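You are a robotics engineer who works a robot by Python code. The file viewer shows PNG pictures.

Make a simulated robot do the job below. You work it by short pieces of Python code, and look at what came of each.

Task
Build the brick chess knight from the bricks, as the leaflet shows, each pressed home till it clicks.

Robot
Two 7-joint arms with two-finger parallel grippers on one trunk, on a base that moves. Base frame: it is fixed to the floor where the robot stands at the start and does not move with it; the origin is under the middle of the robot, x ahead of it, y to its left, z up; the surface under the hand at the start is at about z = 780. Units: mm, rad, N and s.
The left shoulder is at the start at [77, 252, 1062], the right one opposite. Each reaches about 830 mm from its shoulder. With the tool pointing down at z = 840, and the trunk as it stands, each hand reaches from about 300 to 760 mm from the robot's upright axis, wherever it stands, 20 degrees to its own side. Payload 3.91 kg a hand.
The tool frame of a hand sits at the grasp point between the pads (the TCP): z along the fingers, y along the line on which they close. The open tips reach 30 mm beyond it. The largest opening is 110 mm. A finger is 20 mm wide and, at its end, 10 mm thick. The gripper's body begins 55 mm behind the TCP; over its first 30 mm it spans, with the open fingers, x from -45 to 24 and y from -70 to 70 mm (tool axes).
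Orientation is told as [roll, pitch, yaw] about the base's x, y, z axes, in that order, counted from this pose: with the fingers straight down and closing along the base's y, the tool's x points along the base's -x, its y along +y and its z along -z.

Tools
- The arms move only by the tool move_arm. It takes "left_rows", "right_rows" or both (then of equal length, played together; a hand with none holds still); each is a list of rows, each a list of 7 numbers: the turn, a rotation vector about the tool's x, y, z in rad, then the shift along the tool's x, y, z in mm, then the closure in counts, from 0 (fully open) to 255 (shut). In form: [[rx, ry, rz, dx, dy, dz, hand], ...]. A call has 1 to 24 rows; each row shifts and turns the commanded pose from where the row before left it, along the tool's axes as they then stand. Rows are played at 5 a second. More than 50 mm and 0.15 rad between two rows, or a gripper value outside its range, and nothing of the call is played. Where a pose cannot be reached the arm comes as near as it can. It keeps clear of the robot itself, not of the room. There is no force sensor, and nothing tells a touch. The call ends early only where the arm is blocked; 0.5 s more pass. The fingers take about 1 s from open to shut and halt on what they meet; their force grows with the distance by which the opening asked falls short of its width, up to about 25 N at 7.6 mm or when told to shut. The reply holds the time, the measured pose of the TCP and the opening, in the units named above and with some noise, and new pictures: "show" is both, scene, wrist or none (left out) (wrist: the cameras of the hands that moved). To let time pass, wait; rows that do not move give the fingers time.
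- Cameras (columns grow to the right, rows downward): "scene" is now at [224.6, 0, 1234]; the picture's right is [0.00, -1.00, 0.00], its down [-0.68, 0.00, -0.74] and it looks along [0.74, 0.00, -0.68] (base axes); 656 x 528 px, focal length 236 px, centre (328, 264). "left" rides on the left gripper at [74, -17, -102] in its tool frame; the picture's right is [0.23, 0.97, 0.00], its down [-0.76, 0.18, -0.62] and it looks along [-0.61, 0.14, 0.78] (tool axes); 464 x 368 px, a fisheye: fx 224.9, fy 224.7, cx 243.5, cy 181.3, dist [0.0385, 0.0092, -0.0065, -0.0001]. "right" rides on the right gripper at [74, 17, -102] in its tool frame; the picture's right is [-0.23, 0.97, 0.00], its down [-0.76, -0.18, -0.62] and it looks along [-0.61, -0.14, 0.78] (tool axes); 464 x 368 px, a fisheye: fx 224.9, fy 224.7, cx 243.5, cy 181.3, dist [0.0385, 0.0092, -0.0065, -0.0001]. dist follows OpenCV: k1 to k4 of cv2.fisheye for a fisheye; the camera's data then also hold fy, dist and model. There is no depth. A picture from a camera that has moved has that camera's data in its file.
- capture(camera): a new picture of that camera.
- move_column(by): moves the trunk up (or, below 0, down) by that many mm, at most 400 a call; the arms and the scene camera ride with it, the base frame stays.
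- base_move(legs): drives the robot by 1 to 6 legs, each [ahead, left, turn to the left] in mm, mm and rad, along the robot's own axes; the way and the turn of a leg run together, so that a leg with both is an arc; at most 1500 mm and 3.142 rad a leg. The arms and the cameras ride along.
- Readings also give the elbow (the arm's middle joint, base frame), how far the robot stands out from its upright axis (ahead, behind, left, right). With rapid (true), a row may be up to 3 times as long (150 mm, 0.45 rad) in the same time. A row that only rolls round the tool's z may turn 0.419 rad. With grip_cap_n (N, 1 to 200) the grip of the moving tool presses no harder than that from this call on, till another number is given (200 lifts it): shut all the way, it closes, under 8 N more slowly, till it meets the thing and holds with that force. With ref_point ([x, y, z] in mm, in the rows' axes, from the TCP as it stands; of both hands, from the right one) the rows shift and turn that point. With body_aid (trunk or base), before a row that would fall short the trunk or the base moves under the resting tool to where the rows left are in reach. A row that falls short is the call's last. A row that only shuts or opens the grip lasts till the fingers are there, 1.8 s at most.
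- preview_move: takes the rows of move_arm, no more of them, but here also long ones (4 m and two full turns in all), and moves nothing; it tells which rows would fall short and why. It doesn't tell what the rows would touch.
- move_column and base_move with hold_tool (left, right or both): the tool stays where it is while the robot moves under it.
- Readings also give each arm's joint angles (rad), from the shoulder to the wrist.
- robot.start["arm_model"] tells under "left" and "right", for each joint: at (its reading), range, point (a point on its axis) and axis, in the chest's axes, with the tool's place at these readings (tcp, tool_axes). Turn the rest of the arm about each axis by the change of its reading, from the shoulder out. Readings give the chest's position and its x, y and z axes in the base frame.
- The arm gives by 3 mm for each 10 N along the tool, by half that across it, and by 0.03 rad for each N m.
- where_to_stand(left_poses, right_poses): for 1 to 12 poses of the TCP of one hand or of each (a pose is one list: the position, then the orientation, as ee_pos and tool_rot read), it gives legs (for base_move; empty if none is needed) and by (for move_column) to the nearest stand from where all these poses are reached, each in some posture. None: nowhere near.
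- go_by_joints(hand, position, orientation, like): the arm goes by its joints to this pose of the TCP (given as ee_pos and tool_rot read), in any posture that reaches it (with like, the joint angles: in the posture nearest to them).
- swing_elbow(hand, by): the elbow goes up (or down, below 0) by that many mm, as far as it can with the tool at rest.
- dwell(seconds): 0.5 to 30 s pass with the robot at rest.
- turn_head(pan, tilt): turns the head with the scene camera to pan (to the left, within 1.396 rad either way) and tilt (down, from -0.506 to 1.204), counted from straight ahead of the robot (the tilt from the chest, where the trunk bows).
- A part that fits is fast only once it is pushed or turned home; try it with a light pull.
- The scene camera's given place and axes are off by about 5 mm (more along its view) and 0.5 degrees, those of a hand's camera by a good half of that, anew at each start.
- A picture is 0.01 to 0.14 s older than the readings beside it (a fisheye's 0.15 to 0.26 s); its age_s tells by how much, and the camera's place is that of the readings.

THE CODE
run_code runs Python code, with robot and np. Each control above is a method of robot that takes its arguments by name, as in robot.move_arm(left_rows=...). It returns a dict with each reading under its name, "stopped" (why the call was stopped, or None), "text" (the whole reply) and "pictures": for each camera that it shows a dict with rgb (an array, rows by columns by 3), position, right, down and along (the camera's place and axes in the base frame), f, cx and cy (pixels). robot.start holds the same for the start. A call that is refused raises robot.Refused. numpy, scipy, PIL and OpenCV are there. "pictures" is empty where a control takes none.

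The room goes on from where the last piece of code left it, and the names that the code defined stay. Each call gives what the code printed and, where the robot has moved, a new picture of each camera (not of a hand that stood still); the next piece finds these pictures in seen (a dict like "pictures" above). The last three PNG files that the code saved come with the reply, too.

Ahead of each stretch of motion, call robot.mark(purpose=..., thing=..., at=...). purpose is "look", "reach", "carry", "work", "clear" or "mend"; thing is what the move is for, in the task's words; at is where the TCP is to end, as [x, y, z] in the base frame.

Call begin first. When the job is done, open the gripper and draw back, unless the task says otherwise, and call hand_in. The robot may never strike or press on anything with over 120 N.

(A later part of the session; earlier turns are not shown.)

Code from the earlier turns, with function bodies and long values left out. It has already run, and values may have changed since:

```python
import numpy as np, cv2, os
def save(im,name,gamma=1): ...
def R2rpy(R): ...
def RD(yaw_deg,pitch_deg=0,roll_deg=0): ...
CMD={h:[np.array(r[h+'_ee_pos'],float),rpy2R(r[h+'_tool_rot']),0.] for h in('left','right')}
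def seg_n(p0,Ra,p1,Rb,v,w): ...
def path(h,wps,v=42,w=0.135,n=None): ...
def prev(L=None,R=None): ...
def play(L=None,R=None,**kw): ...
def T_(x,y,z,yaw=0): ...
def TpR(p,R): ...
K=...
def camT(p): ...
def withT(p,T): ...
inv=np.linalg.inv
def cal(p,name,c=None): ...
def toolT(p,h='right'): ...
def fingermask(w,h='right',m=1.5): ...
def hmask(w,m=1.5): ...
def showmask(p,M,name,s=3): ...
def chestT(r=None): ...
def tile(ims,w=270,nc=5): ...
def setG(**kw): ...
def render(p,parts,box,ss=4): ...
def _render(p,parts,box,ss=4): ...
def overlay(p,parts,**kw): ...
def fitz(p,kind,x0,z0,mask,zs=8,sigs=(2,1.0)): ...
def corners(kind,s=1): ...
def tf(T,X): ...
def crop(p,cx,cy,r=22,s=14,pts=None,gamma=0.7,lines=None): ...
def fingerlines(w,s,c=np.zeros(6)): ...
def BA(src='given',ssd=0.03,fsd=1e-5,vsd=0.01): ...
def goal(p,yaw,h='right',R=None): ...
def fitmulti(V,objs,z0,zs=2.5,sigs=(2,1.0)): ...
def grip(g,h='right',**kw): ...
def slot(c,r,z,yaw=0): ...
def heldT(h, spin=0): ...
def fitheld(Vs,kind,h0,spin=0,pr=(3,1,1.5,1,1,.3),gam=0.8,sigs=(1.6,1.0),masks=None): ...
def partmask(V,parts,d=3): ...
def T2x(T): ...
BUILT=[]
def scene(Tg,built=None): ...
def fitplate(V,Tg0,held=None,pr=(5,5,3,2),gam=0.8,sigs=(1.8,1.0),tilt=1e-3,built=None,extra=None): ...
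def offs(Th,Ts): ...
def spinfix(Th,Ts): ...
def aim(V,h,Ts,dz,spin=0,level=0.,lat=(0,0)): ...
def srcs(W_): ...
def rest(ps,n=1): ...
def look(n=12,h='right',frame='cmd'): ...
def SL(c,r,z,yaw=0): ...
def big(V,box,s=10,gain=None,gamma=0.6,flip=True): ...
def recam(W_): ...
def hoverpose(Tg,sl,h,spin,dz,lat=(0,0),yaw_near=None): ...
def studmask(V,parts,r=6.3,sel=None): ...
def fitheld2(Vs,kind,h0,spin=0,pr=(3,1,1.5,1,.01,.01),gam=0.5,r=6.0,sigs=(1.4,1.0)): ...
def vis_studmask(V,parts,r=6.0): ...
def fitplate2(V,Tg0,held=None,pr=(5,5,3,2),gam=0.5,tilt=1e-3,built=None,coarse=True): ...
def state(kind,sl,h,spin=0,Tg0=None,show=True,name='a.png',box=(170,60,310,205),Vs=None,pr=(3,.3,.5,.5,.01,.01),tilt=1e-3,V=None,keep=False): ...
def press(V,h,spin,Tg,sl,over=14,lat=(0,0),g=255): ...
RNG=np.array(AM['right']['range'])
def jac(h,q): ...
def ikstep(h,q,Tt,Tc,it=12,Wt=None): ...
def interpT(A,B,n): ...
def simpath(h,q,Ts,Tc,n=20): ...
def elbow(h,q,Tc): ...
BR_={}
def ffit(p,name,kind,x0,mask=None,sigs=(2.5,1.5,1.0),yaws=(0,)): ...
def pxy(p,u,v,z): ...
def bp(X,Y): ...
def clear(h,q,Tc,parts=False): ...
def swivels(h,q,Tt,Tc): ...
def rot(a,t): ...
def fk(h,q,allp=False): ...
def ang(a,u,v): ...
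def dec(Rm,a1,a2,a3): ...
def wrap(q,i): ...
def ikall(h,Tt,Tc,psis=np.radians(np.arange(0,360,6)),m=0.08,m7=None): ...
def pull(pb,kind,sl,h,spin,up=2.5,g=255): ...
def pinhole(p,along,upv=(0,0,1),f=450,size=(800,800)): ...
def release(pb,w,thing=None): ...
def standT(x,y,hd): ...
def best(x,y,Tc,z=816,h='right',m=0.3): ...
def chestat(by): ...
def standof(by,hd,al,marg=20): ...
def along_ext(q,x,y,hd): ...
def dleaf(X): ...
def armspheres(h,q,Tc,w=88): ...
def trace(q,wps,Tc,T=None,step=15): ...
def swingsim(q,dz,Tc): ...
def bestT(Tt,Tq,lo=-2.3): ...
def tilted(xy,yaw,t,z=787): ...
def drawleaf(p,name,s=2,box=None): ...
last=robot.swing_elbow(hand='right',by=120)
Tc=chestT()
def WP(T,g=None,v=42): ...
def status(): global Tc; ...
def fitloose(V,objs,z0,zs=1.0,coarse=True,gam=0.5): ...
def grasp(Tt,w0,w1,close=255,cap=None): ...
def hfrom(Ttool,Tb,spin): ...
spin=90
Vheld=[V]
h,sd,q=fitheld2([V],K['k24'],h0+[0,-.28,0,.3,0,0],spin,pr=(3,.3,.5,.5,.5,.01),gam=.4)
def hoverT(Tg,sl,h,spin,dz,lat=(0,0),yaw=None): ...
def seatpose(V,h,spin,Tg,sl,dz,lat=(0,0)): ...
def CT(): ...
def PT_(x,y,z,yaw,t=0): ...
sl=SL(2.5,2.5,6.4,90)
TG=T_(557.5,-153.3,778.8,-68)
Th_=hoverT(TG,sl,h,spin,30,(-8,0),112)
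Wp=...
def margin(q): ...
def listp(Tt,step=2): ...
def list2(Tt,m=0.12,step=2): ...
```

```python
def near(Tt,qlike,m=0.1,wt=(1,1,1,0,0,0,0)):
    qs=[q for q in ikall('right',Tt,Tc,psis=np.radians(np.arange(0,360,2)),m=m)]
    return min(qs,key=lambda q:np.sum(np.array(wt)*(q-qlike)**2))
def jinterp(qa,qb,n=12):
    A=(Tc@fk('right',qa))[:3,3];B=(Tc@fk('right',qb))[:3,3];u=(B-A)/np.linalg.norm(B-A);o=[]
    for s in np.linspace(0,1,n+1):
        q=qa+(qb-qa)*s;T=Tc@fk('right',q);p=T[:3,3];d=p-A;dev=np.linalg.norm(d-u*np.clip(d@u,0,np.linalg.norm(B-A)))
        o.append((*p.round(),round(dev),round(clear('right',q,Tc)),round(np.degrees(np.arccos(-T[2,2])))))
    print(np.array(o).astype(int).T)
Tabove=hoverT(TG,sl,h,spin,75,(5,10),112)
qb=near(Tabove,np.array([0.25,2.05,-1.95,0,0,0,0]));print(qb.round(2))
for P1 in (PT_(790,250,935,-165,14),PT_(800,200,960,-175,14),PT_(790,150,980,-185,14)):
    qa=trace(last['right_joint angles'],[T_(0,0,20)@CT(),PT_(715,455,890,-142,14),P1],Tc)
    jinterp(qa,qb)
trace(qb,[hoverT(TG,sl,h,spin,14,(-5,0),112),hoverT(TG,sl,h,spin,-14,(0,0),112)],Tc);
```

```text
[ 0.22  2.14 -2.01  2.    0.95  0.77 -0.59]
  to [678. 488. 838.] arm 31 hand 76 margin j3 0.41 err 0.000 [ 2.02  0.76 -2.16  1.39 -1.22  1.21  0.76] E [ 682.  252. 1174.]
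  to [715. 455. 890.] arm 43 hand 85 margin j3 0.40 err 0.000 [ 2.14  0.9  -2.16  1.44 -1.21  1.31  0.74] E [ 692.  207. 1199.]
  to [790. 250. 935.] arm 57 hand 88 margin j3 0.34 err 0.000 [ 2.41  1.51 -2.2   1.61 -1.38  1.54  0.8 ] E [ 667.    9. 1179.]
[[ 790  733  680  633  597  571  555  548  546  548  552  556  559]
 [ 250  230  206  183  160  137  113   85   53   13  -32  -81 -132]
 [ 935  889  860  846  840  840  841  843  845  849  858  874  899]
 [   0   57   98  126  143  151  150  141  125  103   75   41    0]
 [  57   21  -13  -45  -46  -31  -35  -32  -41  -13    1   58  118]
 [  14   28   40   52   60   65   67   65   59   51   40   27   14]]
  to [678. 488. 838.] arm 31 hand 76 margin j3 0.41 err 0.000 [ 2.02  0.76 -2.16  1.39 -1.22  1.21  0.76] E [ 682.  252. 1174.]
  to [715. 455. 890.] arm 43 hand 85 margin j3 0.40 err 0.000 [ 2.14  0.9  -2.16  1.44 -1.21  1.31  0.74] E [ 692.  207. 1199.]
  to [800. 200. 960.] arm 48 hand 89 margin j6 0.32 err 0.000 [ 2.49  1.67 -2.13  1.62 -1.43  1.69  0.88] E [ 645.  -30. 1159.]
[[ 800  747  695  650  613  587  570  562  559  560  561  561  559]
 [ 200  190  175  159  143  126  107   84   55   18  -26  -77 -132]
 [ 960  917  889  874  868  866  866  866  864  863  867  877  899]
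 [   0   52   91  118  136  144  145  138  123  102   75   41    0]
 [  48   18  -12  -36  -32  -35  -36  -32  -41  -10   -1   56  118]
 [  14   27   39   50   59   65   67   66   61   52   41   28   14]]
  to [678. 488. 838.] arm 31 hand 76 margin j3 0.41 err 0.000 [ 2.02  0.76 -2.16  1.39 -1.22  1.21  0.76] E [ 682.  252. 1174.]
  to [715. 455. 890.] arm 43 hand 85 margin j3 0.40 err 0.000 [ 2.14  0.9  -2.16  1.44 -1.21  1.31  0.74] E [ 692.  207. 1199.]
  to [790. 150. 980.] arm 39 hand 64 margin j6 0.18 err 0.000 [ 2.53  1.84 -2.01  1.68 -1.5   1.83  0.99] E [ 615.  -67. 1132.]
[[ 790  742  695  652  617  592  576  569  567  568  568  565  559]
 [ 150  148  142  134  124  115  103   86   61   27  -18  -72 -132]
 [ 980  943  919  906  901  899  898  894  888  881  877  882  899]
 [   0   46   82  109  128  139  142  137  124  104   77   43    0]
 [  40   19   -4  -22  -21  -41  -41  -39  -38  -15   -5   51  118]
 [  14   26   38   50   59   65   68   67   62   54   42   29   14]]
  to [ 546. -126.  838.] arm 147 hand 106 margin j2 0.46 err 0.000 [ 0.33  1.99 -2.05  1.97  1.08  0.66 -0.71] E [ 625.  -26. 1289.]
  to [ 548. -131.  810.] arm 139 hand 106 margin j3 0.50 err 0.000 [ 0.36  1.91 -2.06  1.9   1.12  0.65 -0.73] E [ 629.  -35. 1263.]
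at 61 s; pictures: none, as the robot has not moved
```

```python
M0=0.057*(RNG[:,1]-RNG[:,0])
def ikav(q,X,Tc):
    q,e=ikstep('right',q,X,Tc)
    for i in range(4):
        g=np.maximum(0,RNG[:,0]+M0-q)-np.maximum(0,q-RNG[:,1]+M0)
        if np.abs(g).max()<.01:break
        n=np.linalg.svd(jac('right',q)[1])[2][-1];s=(n@g)/max((n[g!=0]**2).sum(),.05)
        q,e=ikstep('right',q+n*np.clip(s,-.03,.03),X,Tc)
    return q,e
def trace(q,wps,Tc,T=None,step=12,quiet=False):
    q=np.array(q,float);T=Tc@fk('right',q) if T is None else T;worst=[1e9,9,0,0,9]
    for B in wps:
        n=max(2,int(seg_n(T[:3,3],T[:3,:3],B[:3,3],B[:3,:3],step,0.06)));ca=ch=1e9;mj=9;er=0;dq=0;s6=9
        for X in interpT(T,B,n):
            q0=q;q,e=ikav(q,X,Tc);a,b=clear('right',q,Tc,True);ca=min(ca,a);ch=min(ch,b);er=max(er,e);mm=np.minimum(q-RNG[:,0],RNG[:,1]-q);dq=max(dq,np.abs(q-q0).max());s6=min(s6,abs(q[5]))
            if mm.min()<mj:mj=mm.min();jj=int(mm.argmin())+1
        T=B;worst=[min(worst[0],ca,ch),min(worst[1],mj),max(worst[2],er),max(worst[3],dq),min(worst[4],s6)]
        if not quiet:print('  to',B[:3,3].round(),'arm %.0f hand %.0f'%(ca,ch),'j%d %.2f'%(jj,mj),'err %.3f dq %.2f'%(er,dq),q.round(2),'E',elbow('right',q,Tc).round())
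    trace.worst=worst
    return q
W1=[T_(0,0,20)@CT(),PT_(715,455,890,-142,14),PT_(800,250,915,-165,14),PT_(835,60,915,-190,14),PT_(805,-50,915,-205,14)]
qa=trace(last['right_joint angles'],W1,Tc)
for dz in(100,140,160,180):
    q=swingsim(qa,dz,Tc);print('swing',dz,q.round(2),elbow('right',q,Tc).round(),round(clear('right',q,Tc)))
    trace(q,[T_(20,0,35)@hoverT(TG,sl,h,spin,30,(-5,0),112),hoverT(TG,sl,h,spin,14,(-5,0),112)],Tc)
```

```text
to [678. 488. 838.] arm 31 hand 76 j3 0.41 err 0.000 dq 0.02 [ 2.02  0.76 -2.16  1.39 -1.22  1.21  0.76] E [ 682.  252. 1174.]
  to [715. 455. 890.] arm 40 hand 83 j3 0.40 err 0.000 dq 0.02 [ 2.14  0.9  -2.16  1.44 -1.21  1.31  0.74] E [ 692.  207. 1199.]
  to [800. 250. 915.] arm 54 hand 89 j3 0.34 err 0.000 dq 0.03 [ 2.35  1.48 -2.22  1.55 -1.36  1.48  0.76] E [ 672.   19. 1180.]
  to [835.  60. 915.] arm 26 hand 103 j6 0.34 err 0.000 dq 0.03 [ 2.4   1.88 -2.06  1.39 -1.53  1.66  0.72] E [ 603.  -80. 1131.]
  to [805. -50. 915.] arm 44 hand 108 j6 0.28 err 0.000 dq 0.03 [ 2.35  2.12 -1.89  1.36 -1.6   1.73  0.73] E [ 543. -125. 1113.]
swing 100 [ 1.64  2.03 -1.72  1.36 -1.16  1.37  0.66] [ 563. -117. 1211.] 108
  to [ 566. -126.  889.] arm 109 hand 80 j2 0.11 err 0.000 dq 0.09 [ 1.07  2.45 -2.16  1.99 -0.39  0.53  0.55] E [ 470. -113. 1355.]
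  to [ 546. -126.  838.] arm 176 hand 106 j2 0.16 err 0.000 dq 0.08 [ 1.16  2.34 -2.32  1.97 -0.32  0.4   0.44] E [ 488. -127. 1319.]
swing 140 [ 1.26  2.02 -1.6   1.36 -0.92  1.21  0.56] [ 579.  -95. 1252.] 111
  to [ 566. -126.  889.] arm 112 hand 80 j2 0.15 err 0.000 dq 0.09 [ 0.99  2.41 -2.17  1.99 -0.23  0.51  0.41] E [ 487. -102. 1359.]
  to [ 546. -126.  838.] arm 176 hand 106 j2 0.17 err 0.000 dq 0.04 [ 1.13  2.32 -2.32  1.97 -0.22  0.39  0.36] E [ 497. -122. 1320.]
swing 160 [ 1.03  2.02 -1.52  1.36 -0.77  1.13  0.49] [ 590.  -78. 1271.] 112
  to [ 566. -126.  889.] arm 112 hand 80 j2 0.16 err 0.000 dq 0.09 [ 0.97  2.4  -2.16  1.99 -0.18  0.5   0.37] E [ 493.  -99. 1360.]
  to [ 546. -126.  838.] arm 176 hand 106 j2 0.19 err 0.000 dq 0.04 [ 1.1   2.31 -2.32  1.97 -0.15  0.39  0.3 ] E [ 503. -118. 1321.]
swing 180 [ 0.75  2.03 -1.43  1.36 -0.56  1.05  0.37] [ 606.  -51. 1291.] 112
  to [ 566. -126.  889.] arm 112 hand 80 j2 0.16 err 0.000 dq 0.09 [ 0.97  2.4  -2.16  1.99 -0.18  0.5   0.37] E [ 492.  -99. 1360.]
  to [ 546. -126.  838.] arm 176 hand 106 j2 0.18 err 0.000 dq 0.04 [ 1.1   2.31 -2.32  1.97 -0.16  0.39  0.3 ] E [ 502. -119. 1321.]
at 61 s; pictures: none, as the robot has not moved
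```

```python
Tabove=hoverT(TG,sl,h,spin,85,(10,10),112)
qb=near(Tabove,np.array([0.25,2.05,-1.95,0,0,0,0]));print(qb.round(2))
jinterp(qa,qb)
qf=qb.copy();qf[4]-=np.pi;qf[5]*=-1;qf[6]+=np.pi;jinterp(qa,qf)
qs_=swingsim(qa,160,Tc);jinterp(qs_,qb)
# same pose, only the posture changes
Tsame=W1[-1];q2_=near(Tsame,np.array([0.0,2.0,-1.3,0,0,0,0]));print(q2_.round(2));jinterp(qa+1e-3,q2_)
trace(q2_,[T_(20,0,35)@hoverT(TG,sl,h,spin,30,(-5,0),112),hoverT(TG,sl,h,spin,14,(-5,0),112)],Tc)
q=swingsim(qa,205,Tc);print(q.round(2),elbow('right',q,Tc).round());
```

```text
[ 0.18  2.15 -2.01  1.99  0.95  0.82 -0.59]
[[ 805  775  743  710  680  654  634  619  608  599  590  578  561]
 [ -50  -36  -23  -12   -4    2    5    2   -7  -25  -53  -91 -136]
 [ 915  906  900  898  899  901  903  903  902  898  896  898  909]
 [   0   25   48   69   86  100  109  112  107   93   70   39    0]
 [  93   92   69   47   28   14    8    3    1    4   30   71  124]
 [  14   21   28   35   42   47   51   52   50   45   37   26   14]]
[[ 805  814  820  823  820  812  796  771  738  698  653  606  561]
 [ -50  -75  -98 -119 -134 -145 -151 -154 -155 -154 -151 -145 -136]
 [ 915  895  881  870  862  855  850  846  845  849  860  880  909]
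 [   0   33   61   84  100  109  113  110  102   88   67   38    0]
 [  93   92   90   89   91   96  103  111  122  122  116  119  124]
 [  14    7    9   15   21   24   24   23   19   14    8    8   14]]
[[ 805  776  748  721  697  674  654  636  620  605  591  576  561]
 [ -50  -44  -41  -39  -40  -42  -47  -55  -65  -79  -95 -115 -136]
 [ 915  903  894  887  883  881  880  880  882  885  891  898  909]
 [   0   19   34   46   54   60   62   60   55   47   35   19    0]
 [ 112  102   88   75   64   57   53   55   55   62   77   98  124]
 [  14   19   24   28   31   33   34   33   32   29   25   20   14]]
[ 0.02  2.11 -1.26  1.36  0.13  0.96 -0.07]
[[805 793 783 777 773 772 774 778 783 789 796 801 805]
 [-50 -60 -67 -71 -72 -70 -66 -60 -54 -49 -46 -46 -50]
 [915 921 929 938 947 955 961 963 962 956 946 932 915]
 [  0  17  31  42  50  55  57  56  51  44  32  18   0]
 [ 93 108 106 103 100  98  97  96  97  99 103 109 106]
 [ 14  16  18  20  21  22  22  22  21  20  18  16  14]]
  to [ 566. -126.  889.] arm 101 hand 80 j2 0.35 err 0.000 dq 0.05 [ 0.54  2.22 -2.1   1.99  0.63  0.59 -0.32] E [ 577.  -38. 1353.]
  to [ 546. -126.  838.] arm 171 hand 106 j3 0.33 err 0.000 dq 0.05 [ 0.73  2.11 -2.24  1.97  0.71  0.48 -0.44] E [ 578.  -68. 1314.]
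[ 0.13  2.1  -1.27  1.36  0.01  0.96  0.  ] [ 643.   24. 1311.]
at 61 s; pictures: none, as the robot has not moved
```

```python
THING="black 2x4 brick"
W1=[T_(0,0,20)@CT(),PT_(715,455,890,-142,14),PT_(805,250,915,-165,14),PT_(845,60,915,-190,14),PT_(810,-50,915,-205,14)]
qa=trace(last['right_joint angles'],W1,Tc,quiet=True);print(trace.worst)
Rp=path('right',[WP(T) for T in W1]);prev(R=Rp)
robot.mark(purpose="carry",thing=THING,at=[548,-131,824])
play(R=Rp);status();print(qa.round(2))
```

```text
[np.float64(29.224911837244193), np.float64(0.2801076026999658), np.float64(4.958661845498971e-07), np.float64(0.03454178458362678), np.float64(1.194345701945208)]
every row is in reach
right t 64.5 pos [807.7 -51.3 915.5] err [-2.3 -1.3  0.5] rpy [  0.  -14.  154.9] rerr [ 0.02  0.03 -0.13] w 62.9 q [2.25, 2.096, -1.859, 1.353, -1.536, 1.679, 0.723]
clear arm 96 hand 120 chest [142.5, 269.9, 1180.5] Lelbow along 631 fk-read [-0.3 -0.  -1. ]
[ 2.35  2.1  -1.89  1.33 -1.6   1.73  0.72]
at 64 s; pictures: scene, right
```

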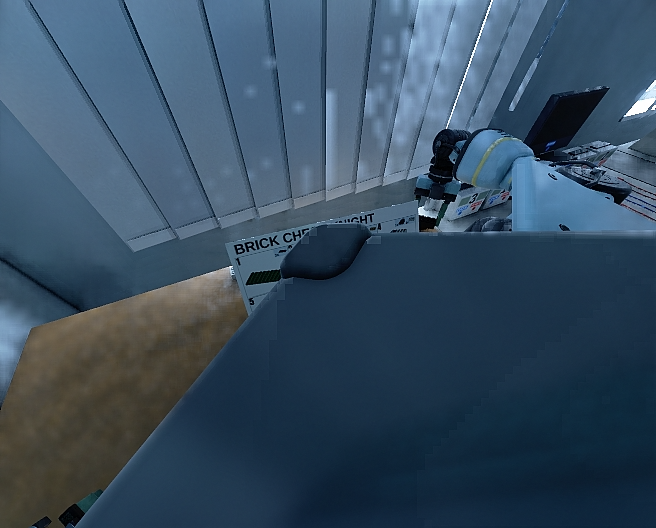

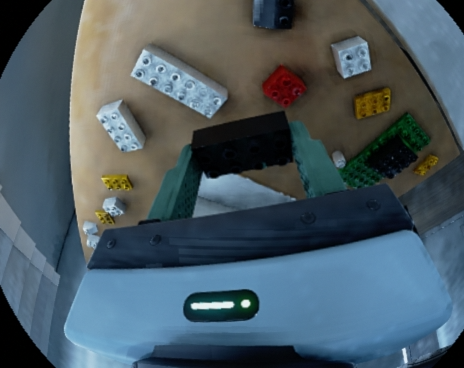

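```python
E0=last['right_elbow'][2];qtop=swingsim(last['right_joint angles'],260,Tc);ztop=elbow('right',qtop,Tc)[2];print(E0,ztop,qtop.round(2))
last=robot.swing_elbow(hand='right',by=float(ztop-E0-2));print(last['stopped'],last['right_elbow'],last['right_joint angles'],last['right_ee_pos']);status()
V=look();Vheld.append(V)
Tg,x,sd,q=fitplate(V,TG,('H',K['k24'],V['tool']@heldT(h,spin)),pr=(8,8,.01,2),sigs=(3,2,1.2));print(x.round(1),q)
save(overlay(V,scene(Tg),s=6),'a.png')
TG=Tg
W2=[T_(25,0,35)@hoverT(TG,sl,h,spin,30,(-6,0),112),hoverT(TG,sl,h,spin,28,(-6,0),112),hoverT(TG,sl,h,spin,12,(-5,0),112)]
trace(last['right_joint angles'],W2,Tc);
```

```text
1128.6 1308.6231939870027 [ 0.15  2.1  -1.28  1.35 -0.    0.97  0.01]
None [613.4, -35.8, 1295.6] [0.614, 2.042, -1.386, 1.351, -0.445, 1.025, 0.295] [808.1, -51.1, 915.4]
clear arm 113 hand 120 chest [142.5, 269.7, 1180.7] Lelbow along 634 fk-read [-0.6 -0.7 -0.7]
[ 559.4 -150.9  778.8  -67.8   -0.     0. ] [0.89]
  to [ 573. -123.  889.] arm 111 hand 81 j2 0.18 err 0.000 dq 0.05 [ 0.93  2.39 -2.14  1.99 -0.12  0.51  0.33] E [ 502.  -91. 1360.]
  to [ 548. -123.  852.] arm 177 hand 104 j2 0.19 err 0.000 dq 0.05 [ 1.04  2.34 -2.27  2.   -0.13  0.41  0.28] E [ 502. -110. 1333.]
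  to [ 548. -124.  836.] arm 172 hand 103 j2 0.25 err 0.000 dq 0.04 [ 1.07  2.29 -2.3   1.97 -0.07  0.38  0.23] E [ 511. -113. 1319.]
at 68 s; pictures: scene, a.png
```

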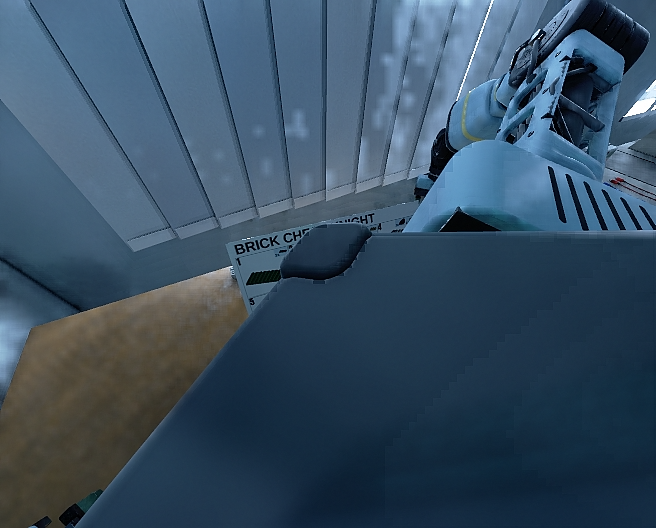

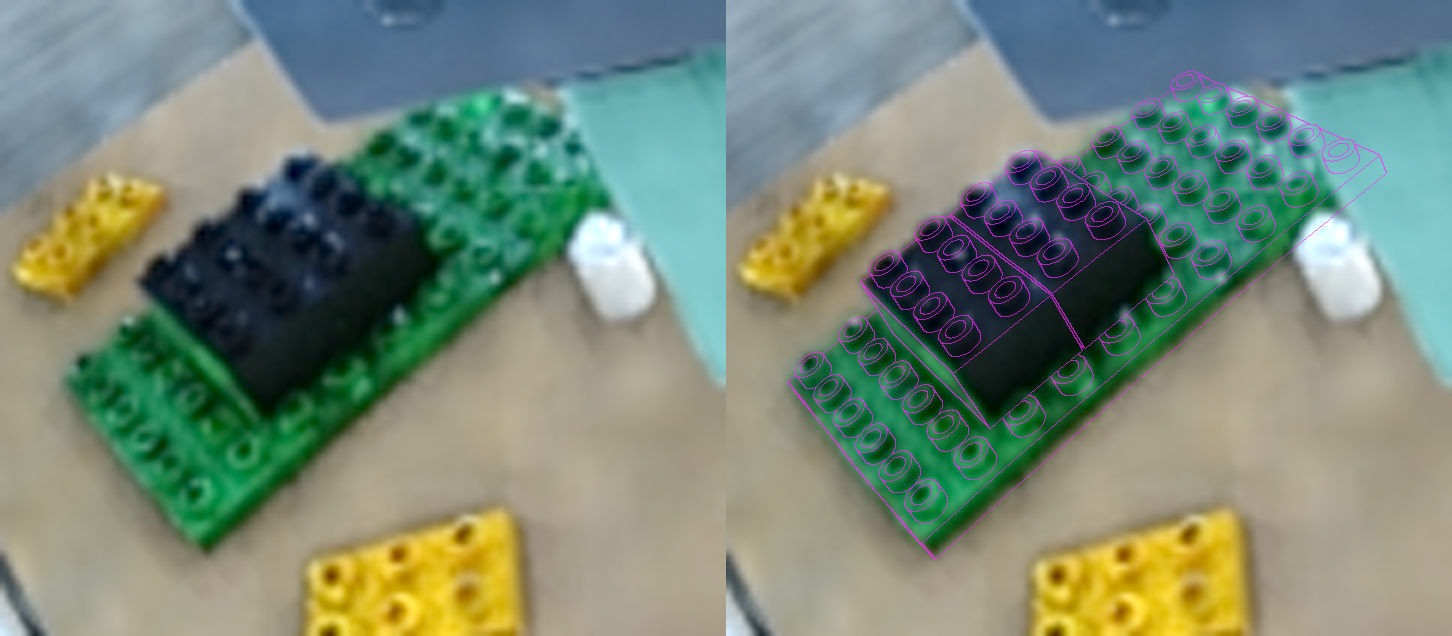

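```python
W2=[T_(50,15,22)@hoverT(TG,sl,h,spin,30,(-6,0),112),hoverT(TG,sl,h,spin,28,(-7,0),112),hoverT(TG,sl,h,spin,12,(-6,0),112)]
Rp=rest(path('right',[WP(W2[0]),WP(W2[1],None,30),WP(W2[2],None,10)]),3);prev(R=Rp)
play(R=Rp);status()
V,h,Tg1,o=state(K['k24'],sl,h,spin,Vs=Vheld,pr=(3,.3,.5,.5,.3,.01),box=(170,50,310,205))
```

```text
every row is in reach
right t 70.5 pos [ 547.6 -123.   833.9] err [-0.1 -0.3 -1.8] rpy [  0.  -13.7 111.8] rerr [-0.18 -0.07 -0.33] w 62.8 q [1.079, 2.29, -2.313, 1.976, -0.077, 0.374, 0.237]
clear arm 171 hand 102 chest [142.6, 269.9, 1180.7] Lelbow along 627 fk-read [-0.9  0.1 -0.3]
held [ 1.7  -0.32 39.79 -0.04 13.68 -0.  ] [0.53, 0.85, 0.81] plate [ 557.25 -149.75  778.37  -67.46   -0.      0.  ] [0.64] 
  OFFSET (plate axes) [-4.5   1.9  11.94 -0.4 ] read-cmd [-0.1 -0.3 -1.8]
at 71 s; pictures: scene, right, a.png
```

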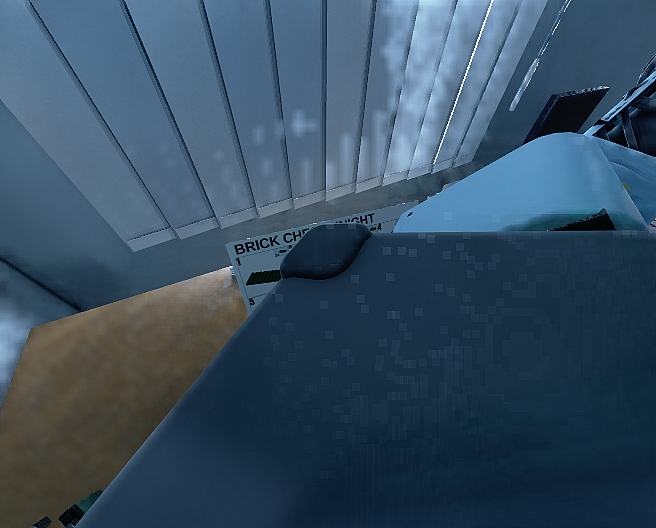

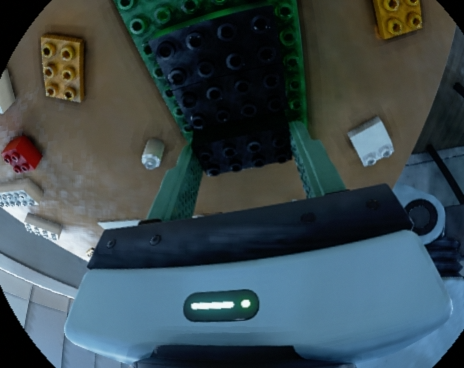

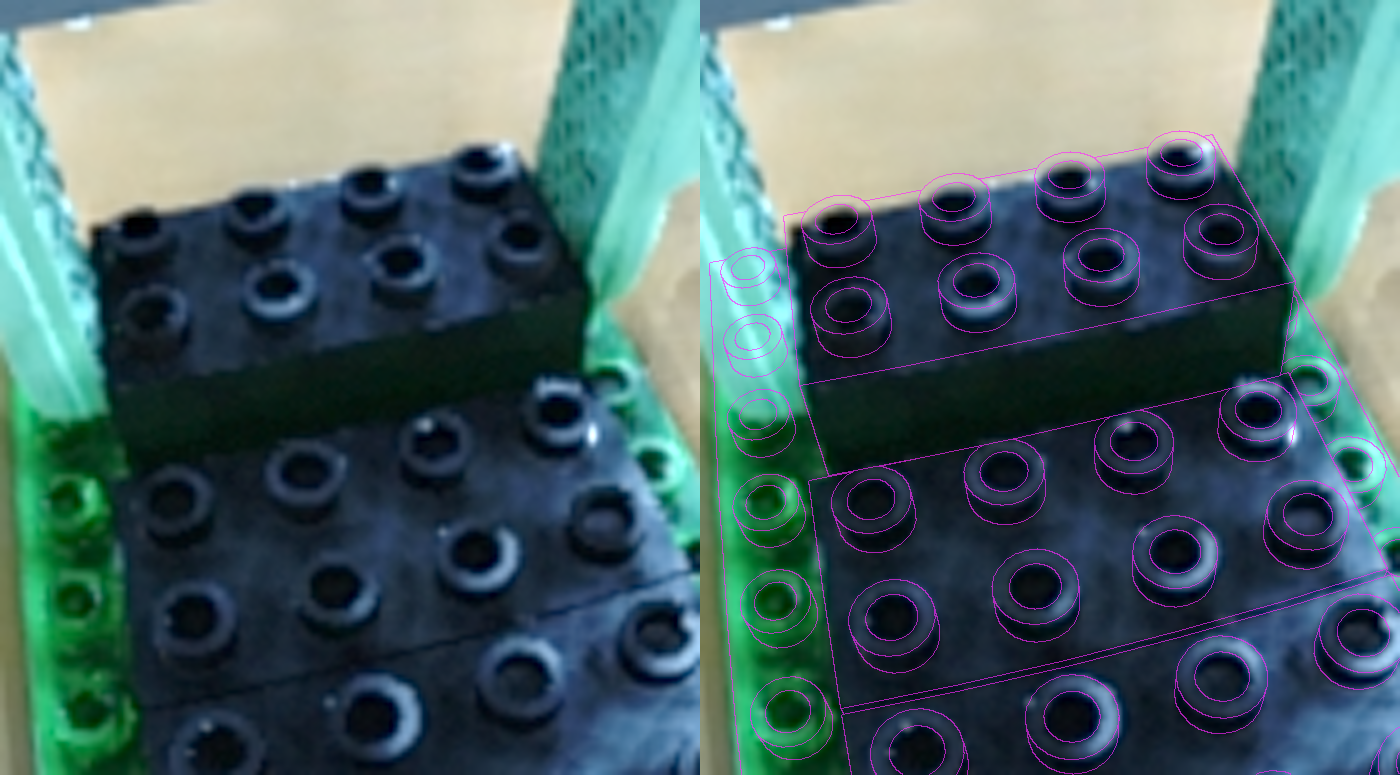

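```python
for W_ in Vheld+[V]:
    for pr in((3,.3,1,.5,.01,.01),(3,.3,1,.5,5,.01)):
        hh,sd,q=fitheld2([W_],K['k24'],[2,-.28,39.2,0,14,0],spin,pr=pr,gam=.4);print(hh.round(2),sd.round(2),q)
save(np.vstack([overlay(W_,[('H',K['k24'],W_['tool']@heldT([2,-.28,39.2,0,14,0],90))],s=6,box=(184,108,304,182)) for W_ in Vheld+[V]]),'a.png')
```

```text
[ 1.82 -0.24 39.49 -0.02 14.    0.  ] [0.21 0.08 0.31 0.15 0.01 0.01] [0.85]
[ 1.79 -0.22 39.46 -0.05 13.66  0.  ] [0.29 0.08 0.39 0.16 0.44 0.01] [0.86]
[ 1.   -0.47 40.58 -0.18 14.   -0.  ] [0.22 0.08 0.35 0.16 0.01 0.01] [0.83]
[ 1.1  -0.45 40.33 -0.11 13.67 -0.  ] [0.25 0.08 0.35 0.16 0.44 0.01] [0.84]
[ 2.05 -0.45 41.45  0.15 14.    0.  ] [0.2  0.07 0.33 0.14 0.01 0.01] [0.85]
[ 2.67 -0.41 41.02  0.12 15.1   0.  ] [0.26 0.07 0.36 0.14 0.42 0.01] [0.86]
at 71 s; pictures: a.png
```

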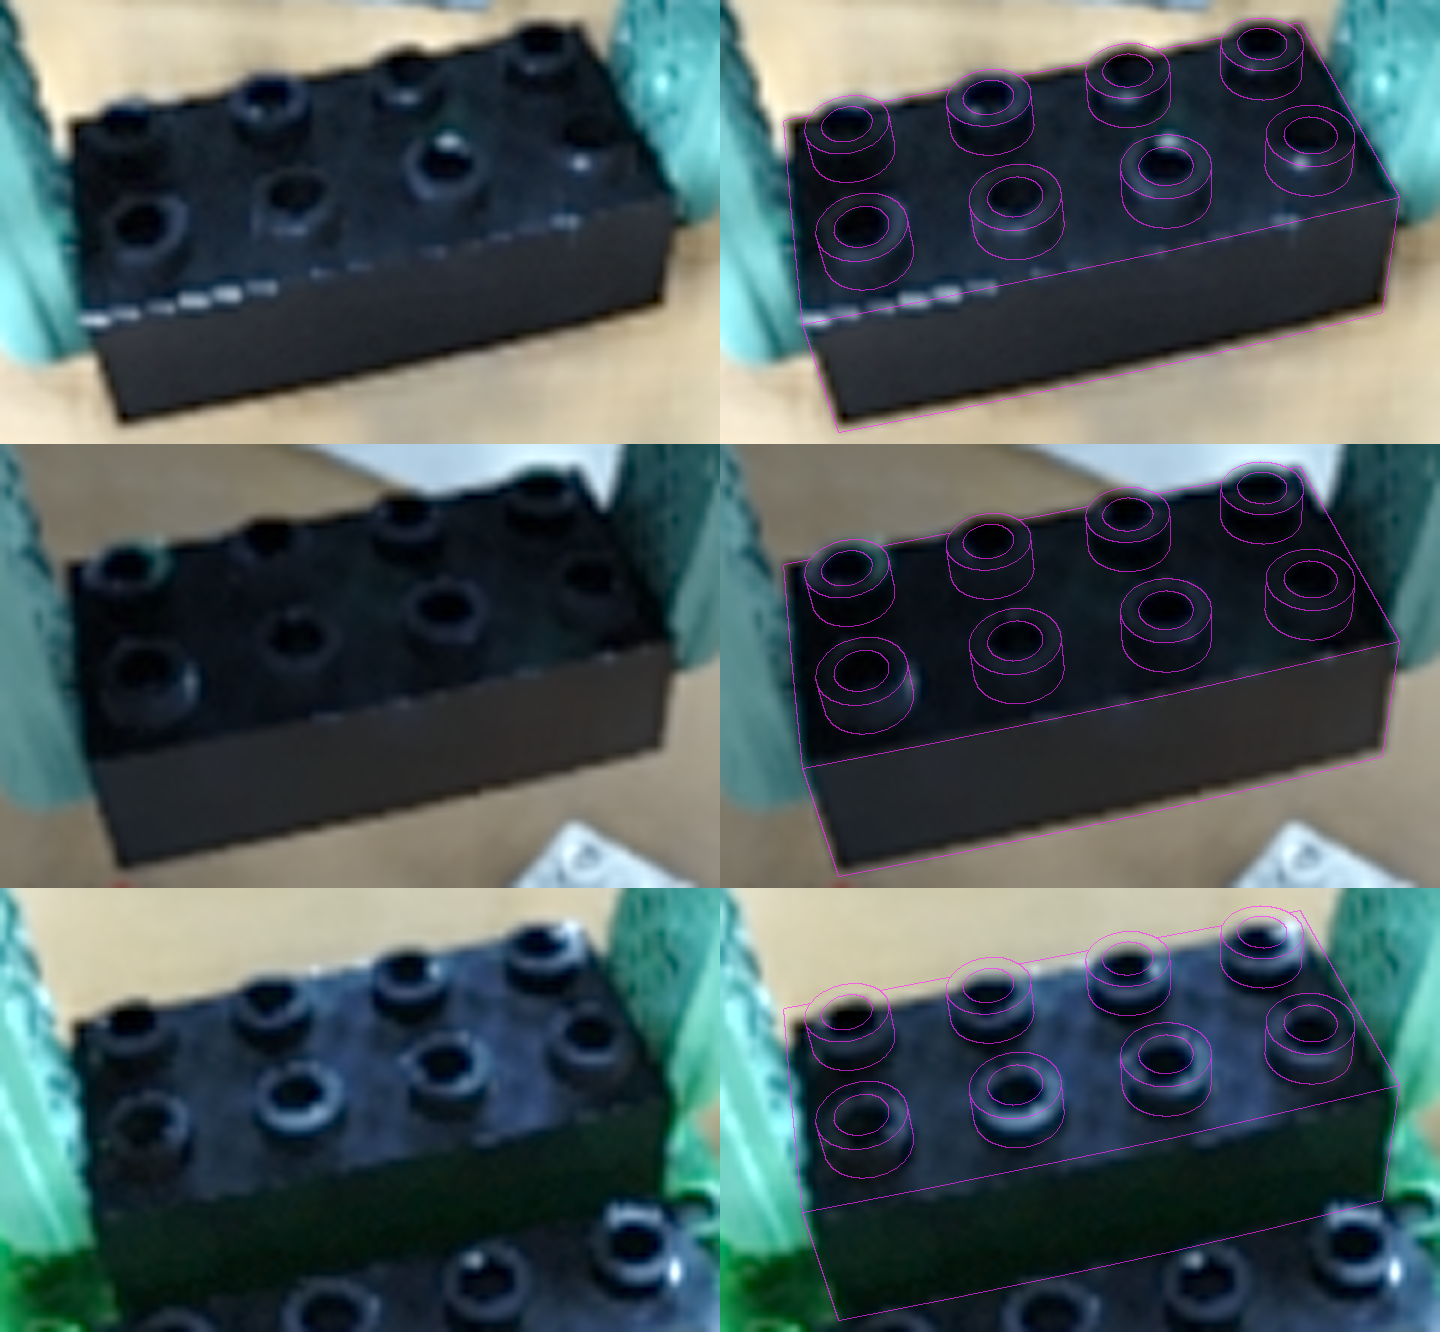

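```python
h=np.array([2.3,-.43,41.25,.13,14.5,0]);TG=Tg1
pa,Ra=seatpose(V,h,spin,TG,sl,6.8,(-0.9,0))
play(R=rest(path('right',[(pa,Ra,255,4)]),3))
Vheld=[V]
V,h,Tg1,o=state(K['k24'],sl,h,spin,Vs=Vheld,pr=(3,.3,.5,.5,.4,.01),box=(170,50,310,205))
hh,sd,q=fitheld2([V],K['k24'],h,spin,pr=(3,.3,1,.5,5,.01),gam=.4);print(hh.round(2),q)
```

```text
right t 71.6 pos [ 548.1 -127.9  831. ] err [ 0.7 -0.9 -1.1] rpy [  0.2 -14.3 112.4] rerr [-0.21  0.06  0.05] w 62.8 q [1.096, 2.281, -2.33, 1.946, -0.079, 0.4, 0.227]
held [ 2.24 -0.48 41.48  0.18 14.63  0.  ] [0.75, 0.86] plate [ 556.83 -149.51  777.41  -67.73    0.      0.  ] [0.67] 
  OFFSET (plate axes) [-0.63  0.2   7.56  0.31] read-cmd [ 0.7 -0.9 -1.1]
[ 2.13 -0.5  41.52  0.19 14.4   0.  ] [0.75]
at 72 s; pictures: scene, right, a.png
```

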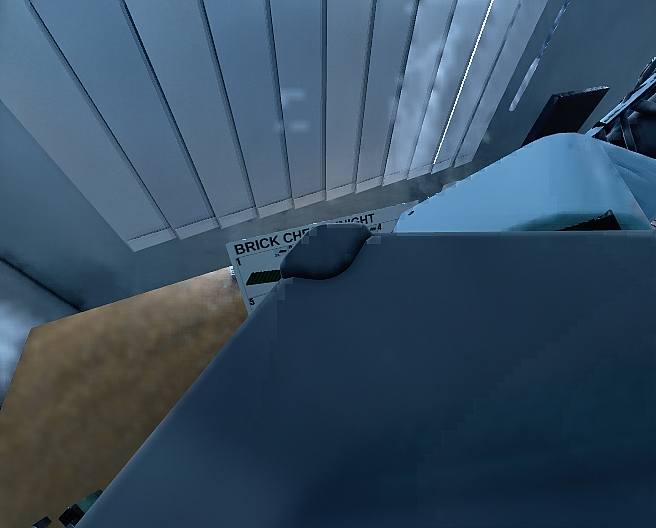

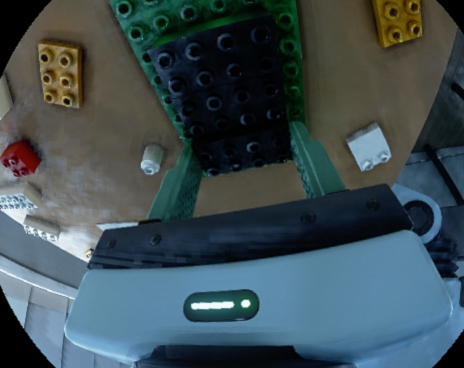

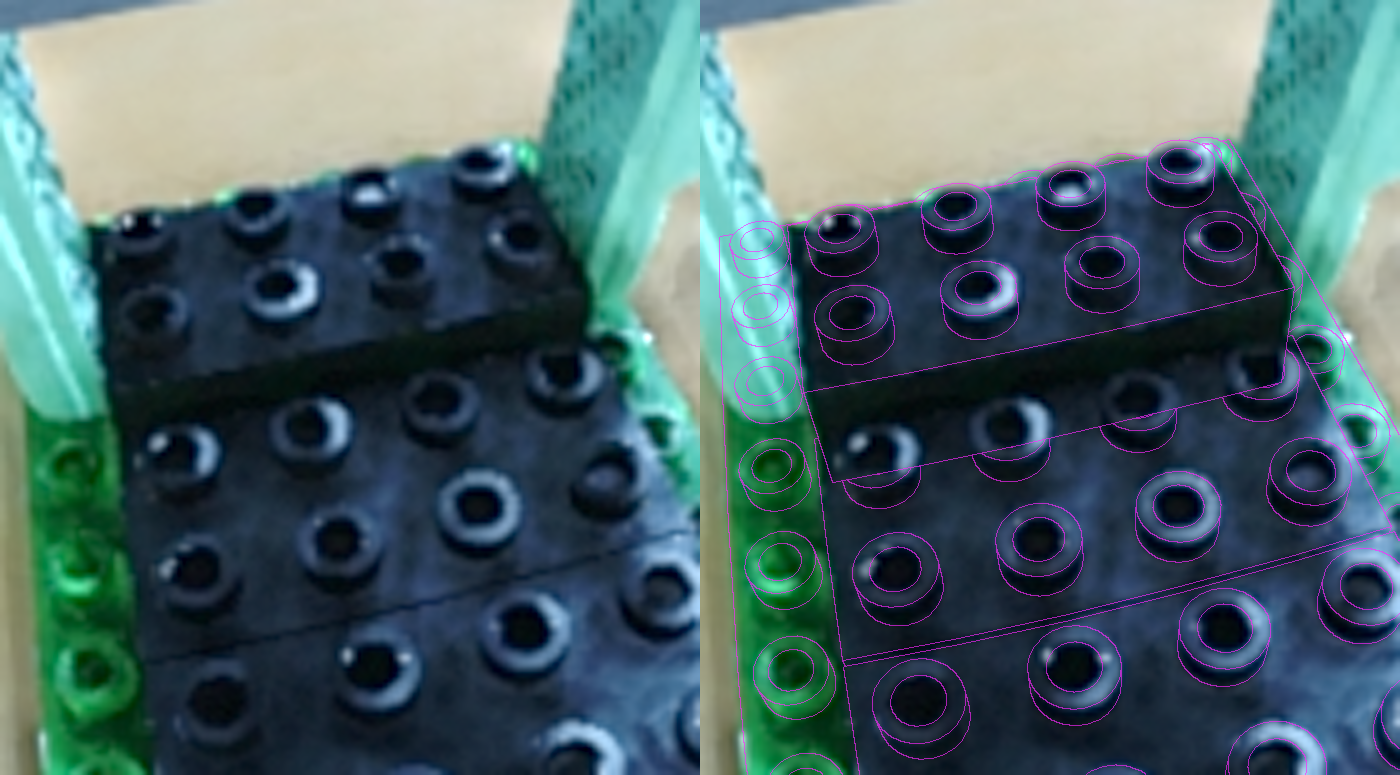

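```python
def press(V,h,spin,Tg,sl,over=14,lat=(0,0),g=255,top=5.8):
    pa,Ra=seatpose(V,h,spin,Tg,sl,top,lat); pb,_=seatpose(V,h,spin,Tg,sl,0,lat)
    C=Ra@np.diag([.5,.5,1])@Ra.T@np.array([0,0,-1.]);C/=-C[2]
    robot.mark(purpose="work",thing=THING,at=[float(v) for v in pb])
    pm=pa-[0,0,1.2]
    play(R=rest(path('right',[(pa,Ra,g,6),(pm,Ra,g),(pm+C*(top-1.2),Ra,g,2.5),(pb+C*over,Ra,g,4.8)]),3))
    return pb
def pull(pb,kind,sl,h,spin,up=2.5,g=255,**kw):
    p=pb.copy()
    play(R=rest(path('right',[(p,None,g,8),(p+[0,0,up],None,g,3)]),3),quiet=True)
    return state(kind,sl,h,spin,**kw)
TG=Tg1
pb=press(V,h,spin,TG,sl,14,(0,0))
V,h1,Tg1,o=state(K['k24'],sl,h,spin,pr=(3,.3,1,.5,2,.01),box=(170,50,310,205))
```

```text
right t 73.7 pos [ 546.4 -128.6  822.5] err [-0.3 -2.5 12. ] rpy [  0.1 -14.5 111.8] rerr [-0.13 -0.04 -0.25] w 62.8 q [1.134, 2.262, -2.363, 1.922, -0.068, 0.394, 0.22]
held [ 1.31 -0.61 41.25  0.21 14.39  0.  ] [0.77] plate [ 556.12 -148.09  764.48  -67.56   -0.      0.  ] [0.67] 
  OFFSET (plate axes) [-1.03  0.35 -0.62 -0.14] read-cmd [-0.3 -2.5 12. ]
at 74 s; pictures: scene, right, a.png
```

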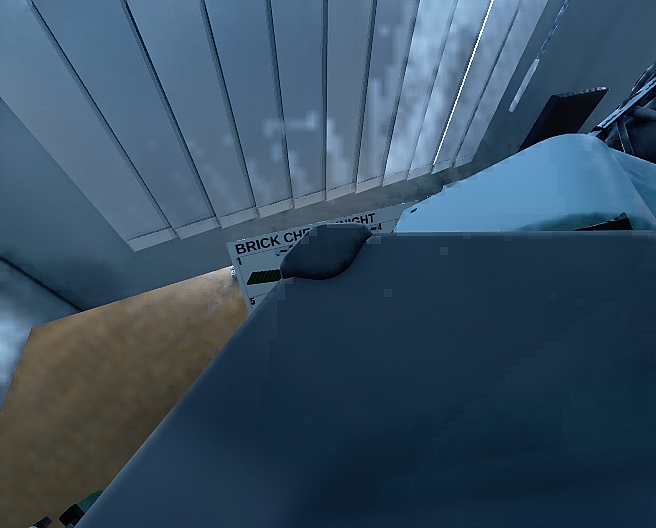

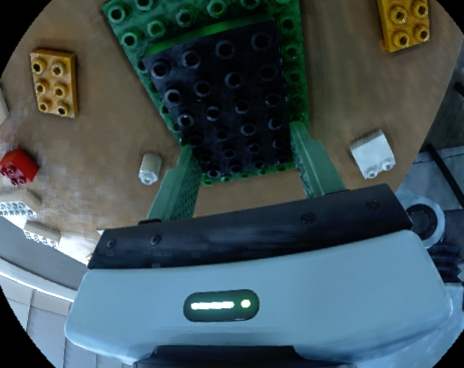

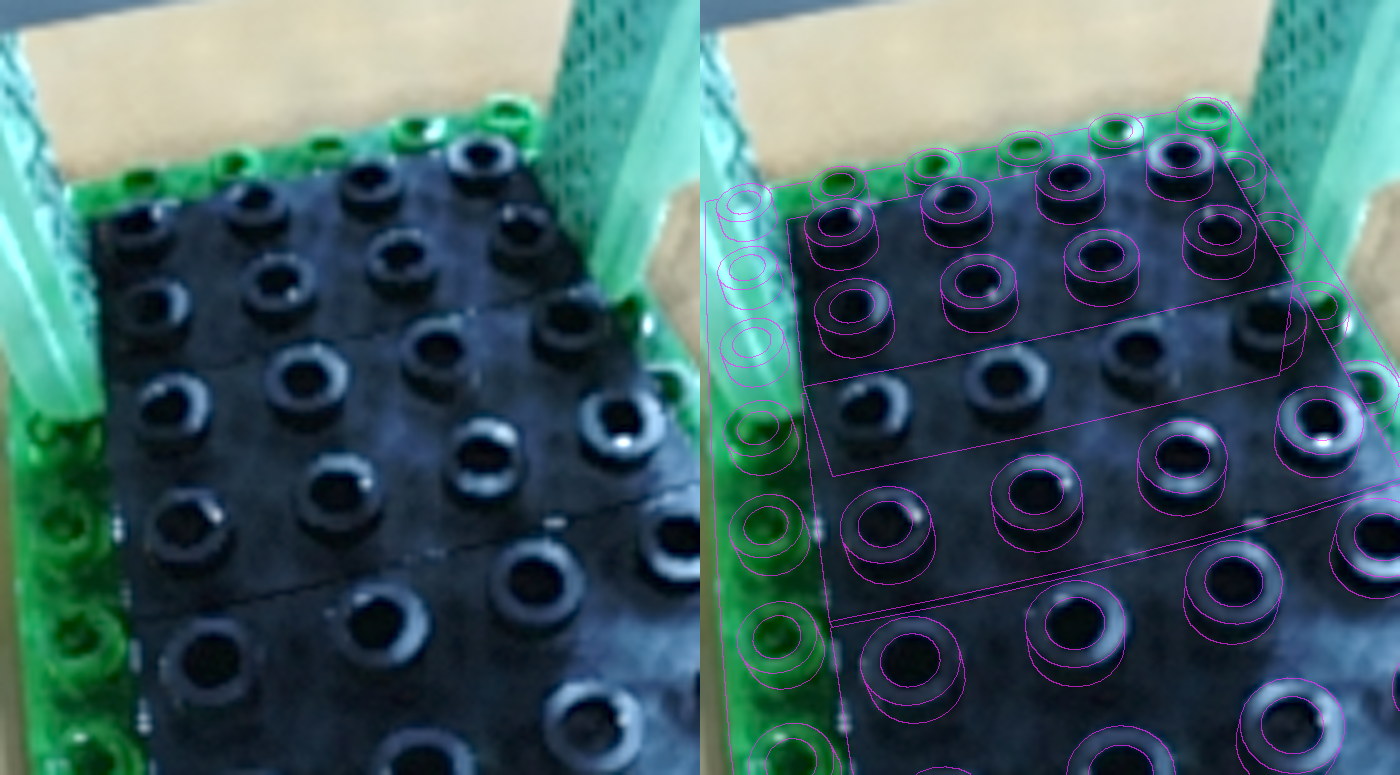

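```python
V,h1,Tg1,o=pull(pb,K['k24'],sl,h1,spin,pr=(3,.3,1,.5,2,.01),box=(170,50,310,205))
BUILT.append(('k3',K['k24'],sl))
x,ims=fitloose(V,[(K['y'],[681,-155,75])],777.6)
Tc=chestT();q0=last['right_joint angles']
print('to y2');q=trace(q0,[T_(0,0,40)@CT(),PT_(681,-155,860,165),PT_(681,-155,815,165)],Tc)
print('to plate');q=trace(q,[PT_(681,-155,860,165),PT_(560,-150,865,202),PT_(560,-150,840,202)],Tc)
for name,yw in(('y3',143),('y3',-37)):
    print('to',name,yw);q1=trace(q,[PT_(560,-150,875,202),PT_(760,-70,900,190 if yw>0 else 250),PT_(830,80,900,170 if yw>0 else 300),PT_(802,218,860,yw),PT_(802,218,815,yw)],Tc)
```

```text
held [ 1.28 -0.62 41.21  0.16 14.29  0.  ] [0.75] plate [ 556.81 -149.73  780.97  -67.55   -0.      0.  ] [0.66] 
  OFFSET (plate axes) [-1.06  0.35 -0.55 -0.19] read-cmd [-0.5 -0.8 -1.5]
outline [[677.5, -158.1, 74.6]] | studs z 777.52(0.32) [[677.82, -157.74, 74.88]] [0.87]
to y2
  to [ 547. -128.  867.] arm 178 hand 108 j2 0.21 err 0.000 dq 0.06 [ 0.98  2.36 -2.25  1.99 -0.04  0.46  0.2 ] E [ 503. -101. 1345.]
  to [ 681. -155.  860.] arm 146 hand 102 j2 0.22 err 0.000 dq 0.03 [ 0.9   2.21 -1.98  1.75 -0.42  0.41 -0.16] E [ 552.  -83. 1321.]
  to [ 681. -155.  815.] arm 133 hand 110 j2 0.39 err 0.000 dq 0.04 [ 0.98  2.1  -2.08  1.69 -0.4   0.34 -0.18] E [ 569.  -90. 1285.]
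to plate
  to [ 681. -155.  860.] arm 137 hand 110 j2 0.36 err 0.000 dq 0.04 [ 0.9   2.21 -1.98  1.75 -0.42  0.41 -0.16] E [ 552.  -83. 1321.]
  to [ 560. -150.  865.] arm 149 hand 100 j2 0.16 err 0.000 dq 0.12 [ 1.01  2.41 -2.22  2.08 -0.7   0.2  -0.73] E [ 488. -103. 1352.]
  to [ 560. -150.  840.] arm 163 hand 106 j2 0.20 err 0.000 dq 0.04 [ 1.05  2.33 -2.27  2.04 -0.7   0.14 -0.72] E [ 503. -110. 1331.]
to y3 143
  to [ 560. -150.  875.] arm 169 hand 110 j2 0.14 err 0.000 dq 0.09 [ 0.98  2.43 -2.19  2.09 -0.61  0.21 -0.81] E [ 487.  -98. 1360.]
  to [760. -70. 900.] arm 86 hand 54 j2 0.16 err 0.000 dq 0.05 [ 0.54  2.21 -1.52  1.74 -0.38  0.51 -0.38] E [ 592.  -24. 1345.]
  to [830.  80. 900.] arm 59 hand 57 j2 0.33 err 0.000 dq 0.05 [ 0.    2.23 -0.9   1.66 -0.29  0.55  0.24] E [ 646.   76. 1338.]
  to [802. 218. 860.] arm 65 hand 69 j2 0.16 err 0.000 dq 0.12 [-0.38  2.4  -0.51  1.74 -0.2   0.39  0.96] E [ 662.  179. 1322.]
  to [802. 218. 815.] arm 47 hand 59 j2 0.18 err 0.000 dq 0.05 [-0.53  2.35 -0.42  1.68 -0.2   0.33  0.96] E [ 678.  184. 1285.]
to y3 -37
  to [ 560. -150.  875.] arm 169 hand 110 j2 0.14 err 0.000 dq 0.09 [ 0.98  2.43 -2.19  2.09 -0.61  0.21 -0.81] E [ 487.  -98. 1360.]
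  to [760. -70. 900.] arm 86 hand 73 j2 0.16 err 0.000 dq 0.07 [ 0.83  2.21 -1.6   1.74 -0.77  0.61 -1.14] E [ 566.  -65. 1330.]
  to [830.  80. 900.] arm 56 hand 57 j2 0.37 err 0.000 dq 0.04 [ 0.72  1.99 -1.09  1.66 -1.12  0.86 -1.47] E [ 619.  -38. 1281.]
  to [802. 218. 860.] arm 20 hand 69 j2 0.59 err 0.000 dq 0.04 [ 0.63  1.67 -0.7   1.74 -1.55  1.09 -1.38] E [ 656.  -14. 1192.]
  to [802. 218. 815.] arm -8 hand 60 j4 0.79 err 0.000 dq 0.03 [ 0.6   1.57 -0.72  1.68 -1.63  1.05 -1.38] E [ 659.   -8. 1159.]
at 75 s; pictures: scene, right, a.png
```

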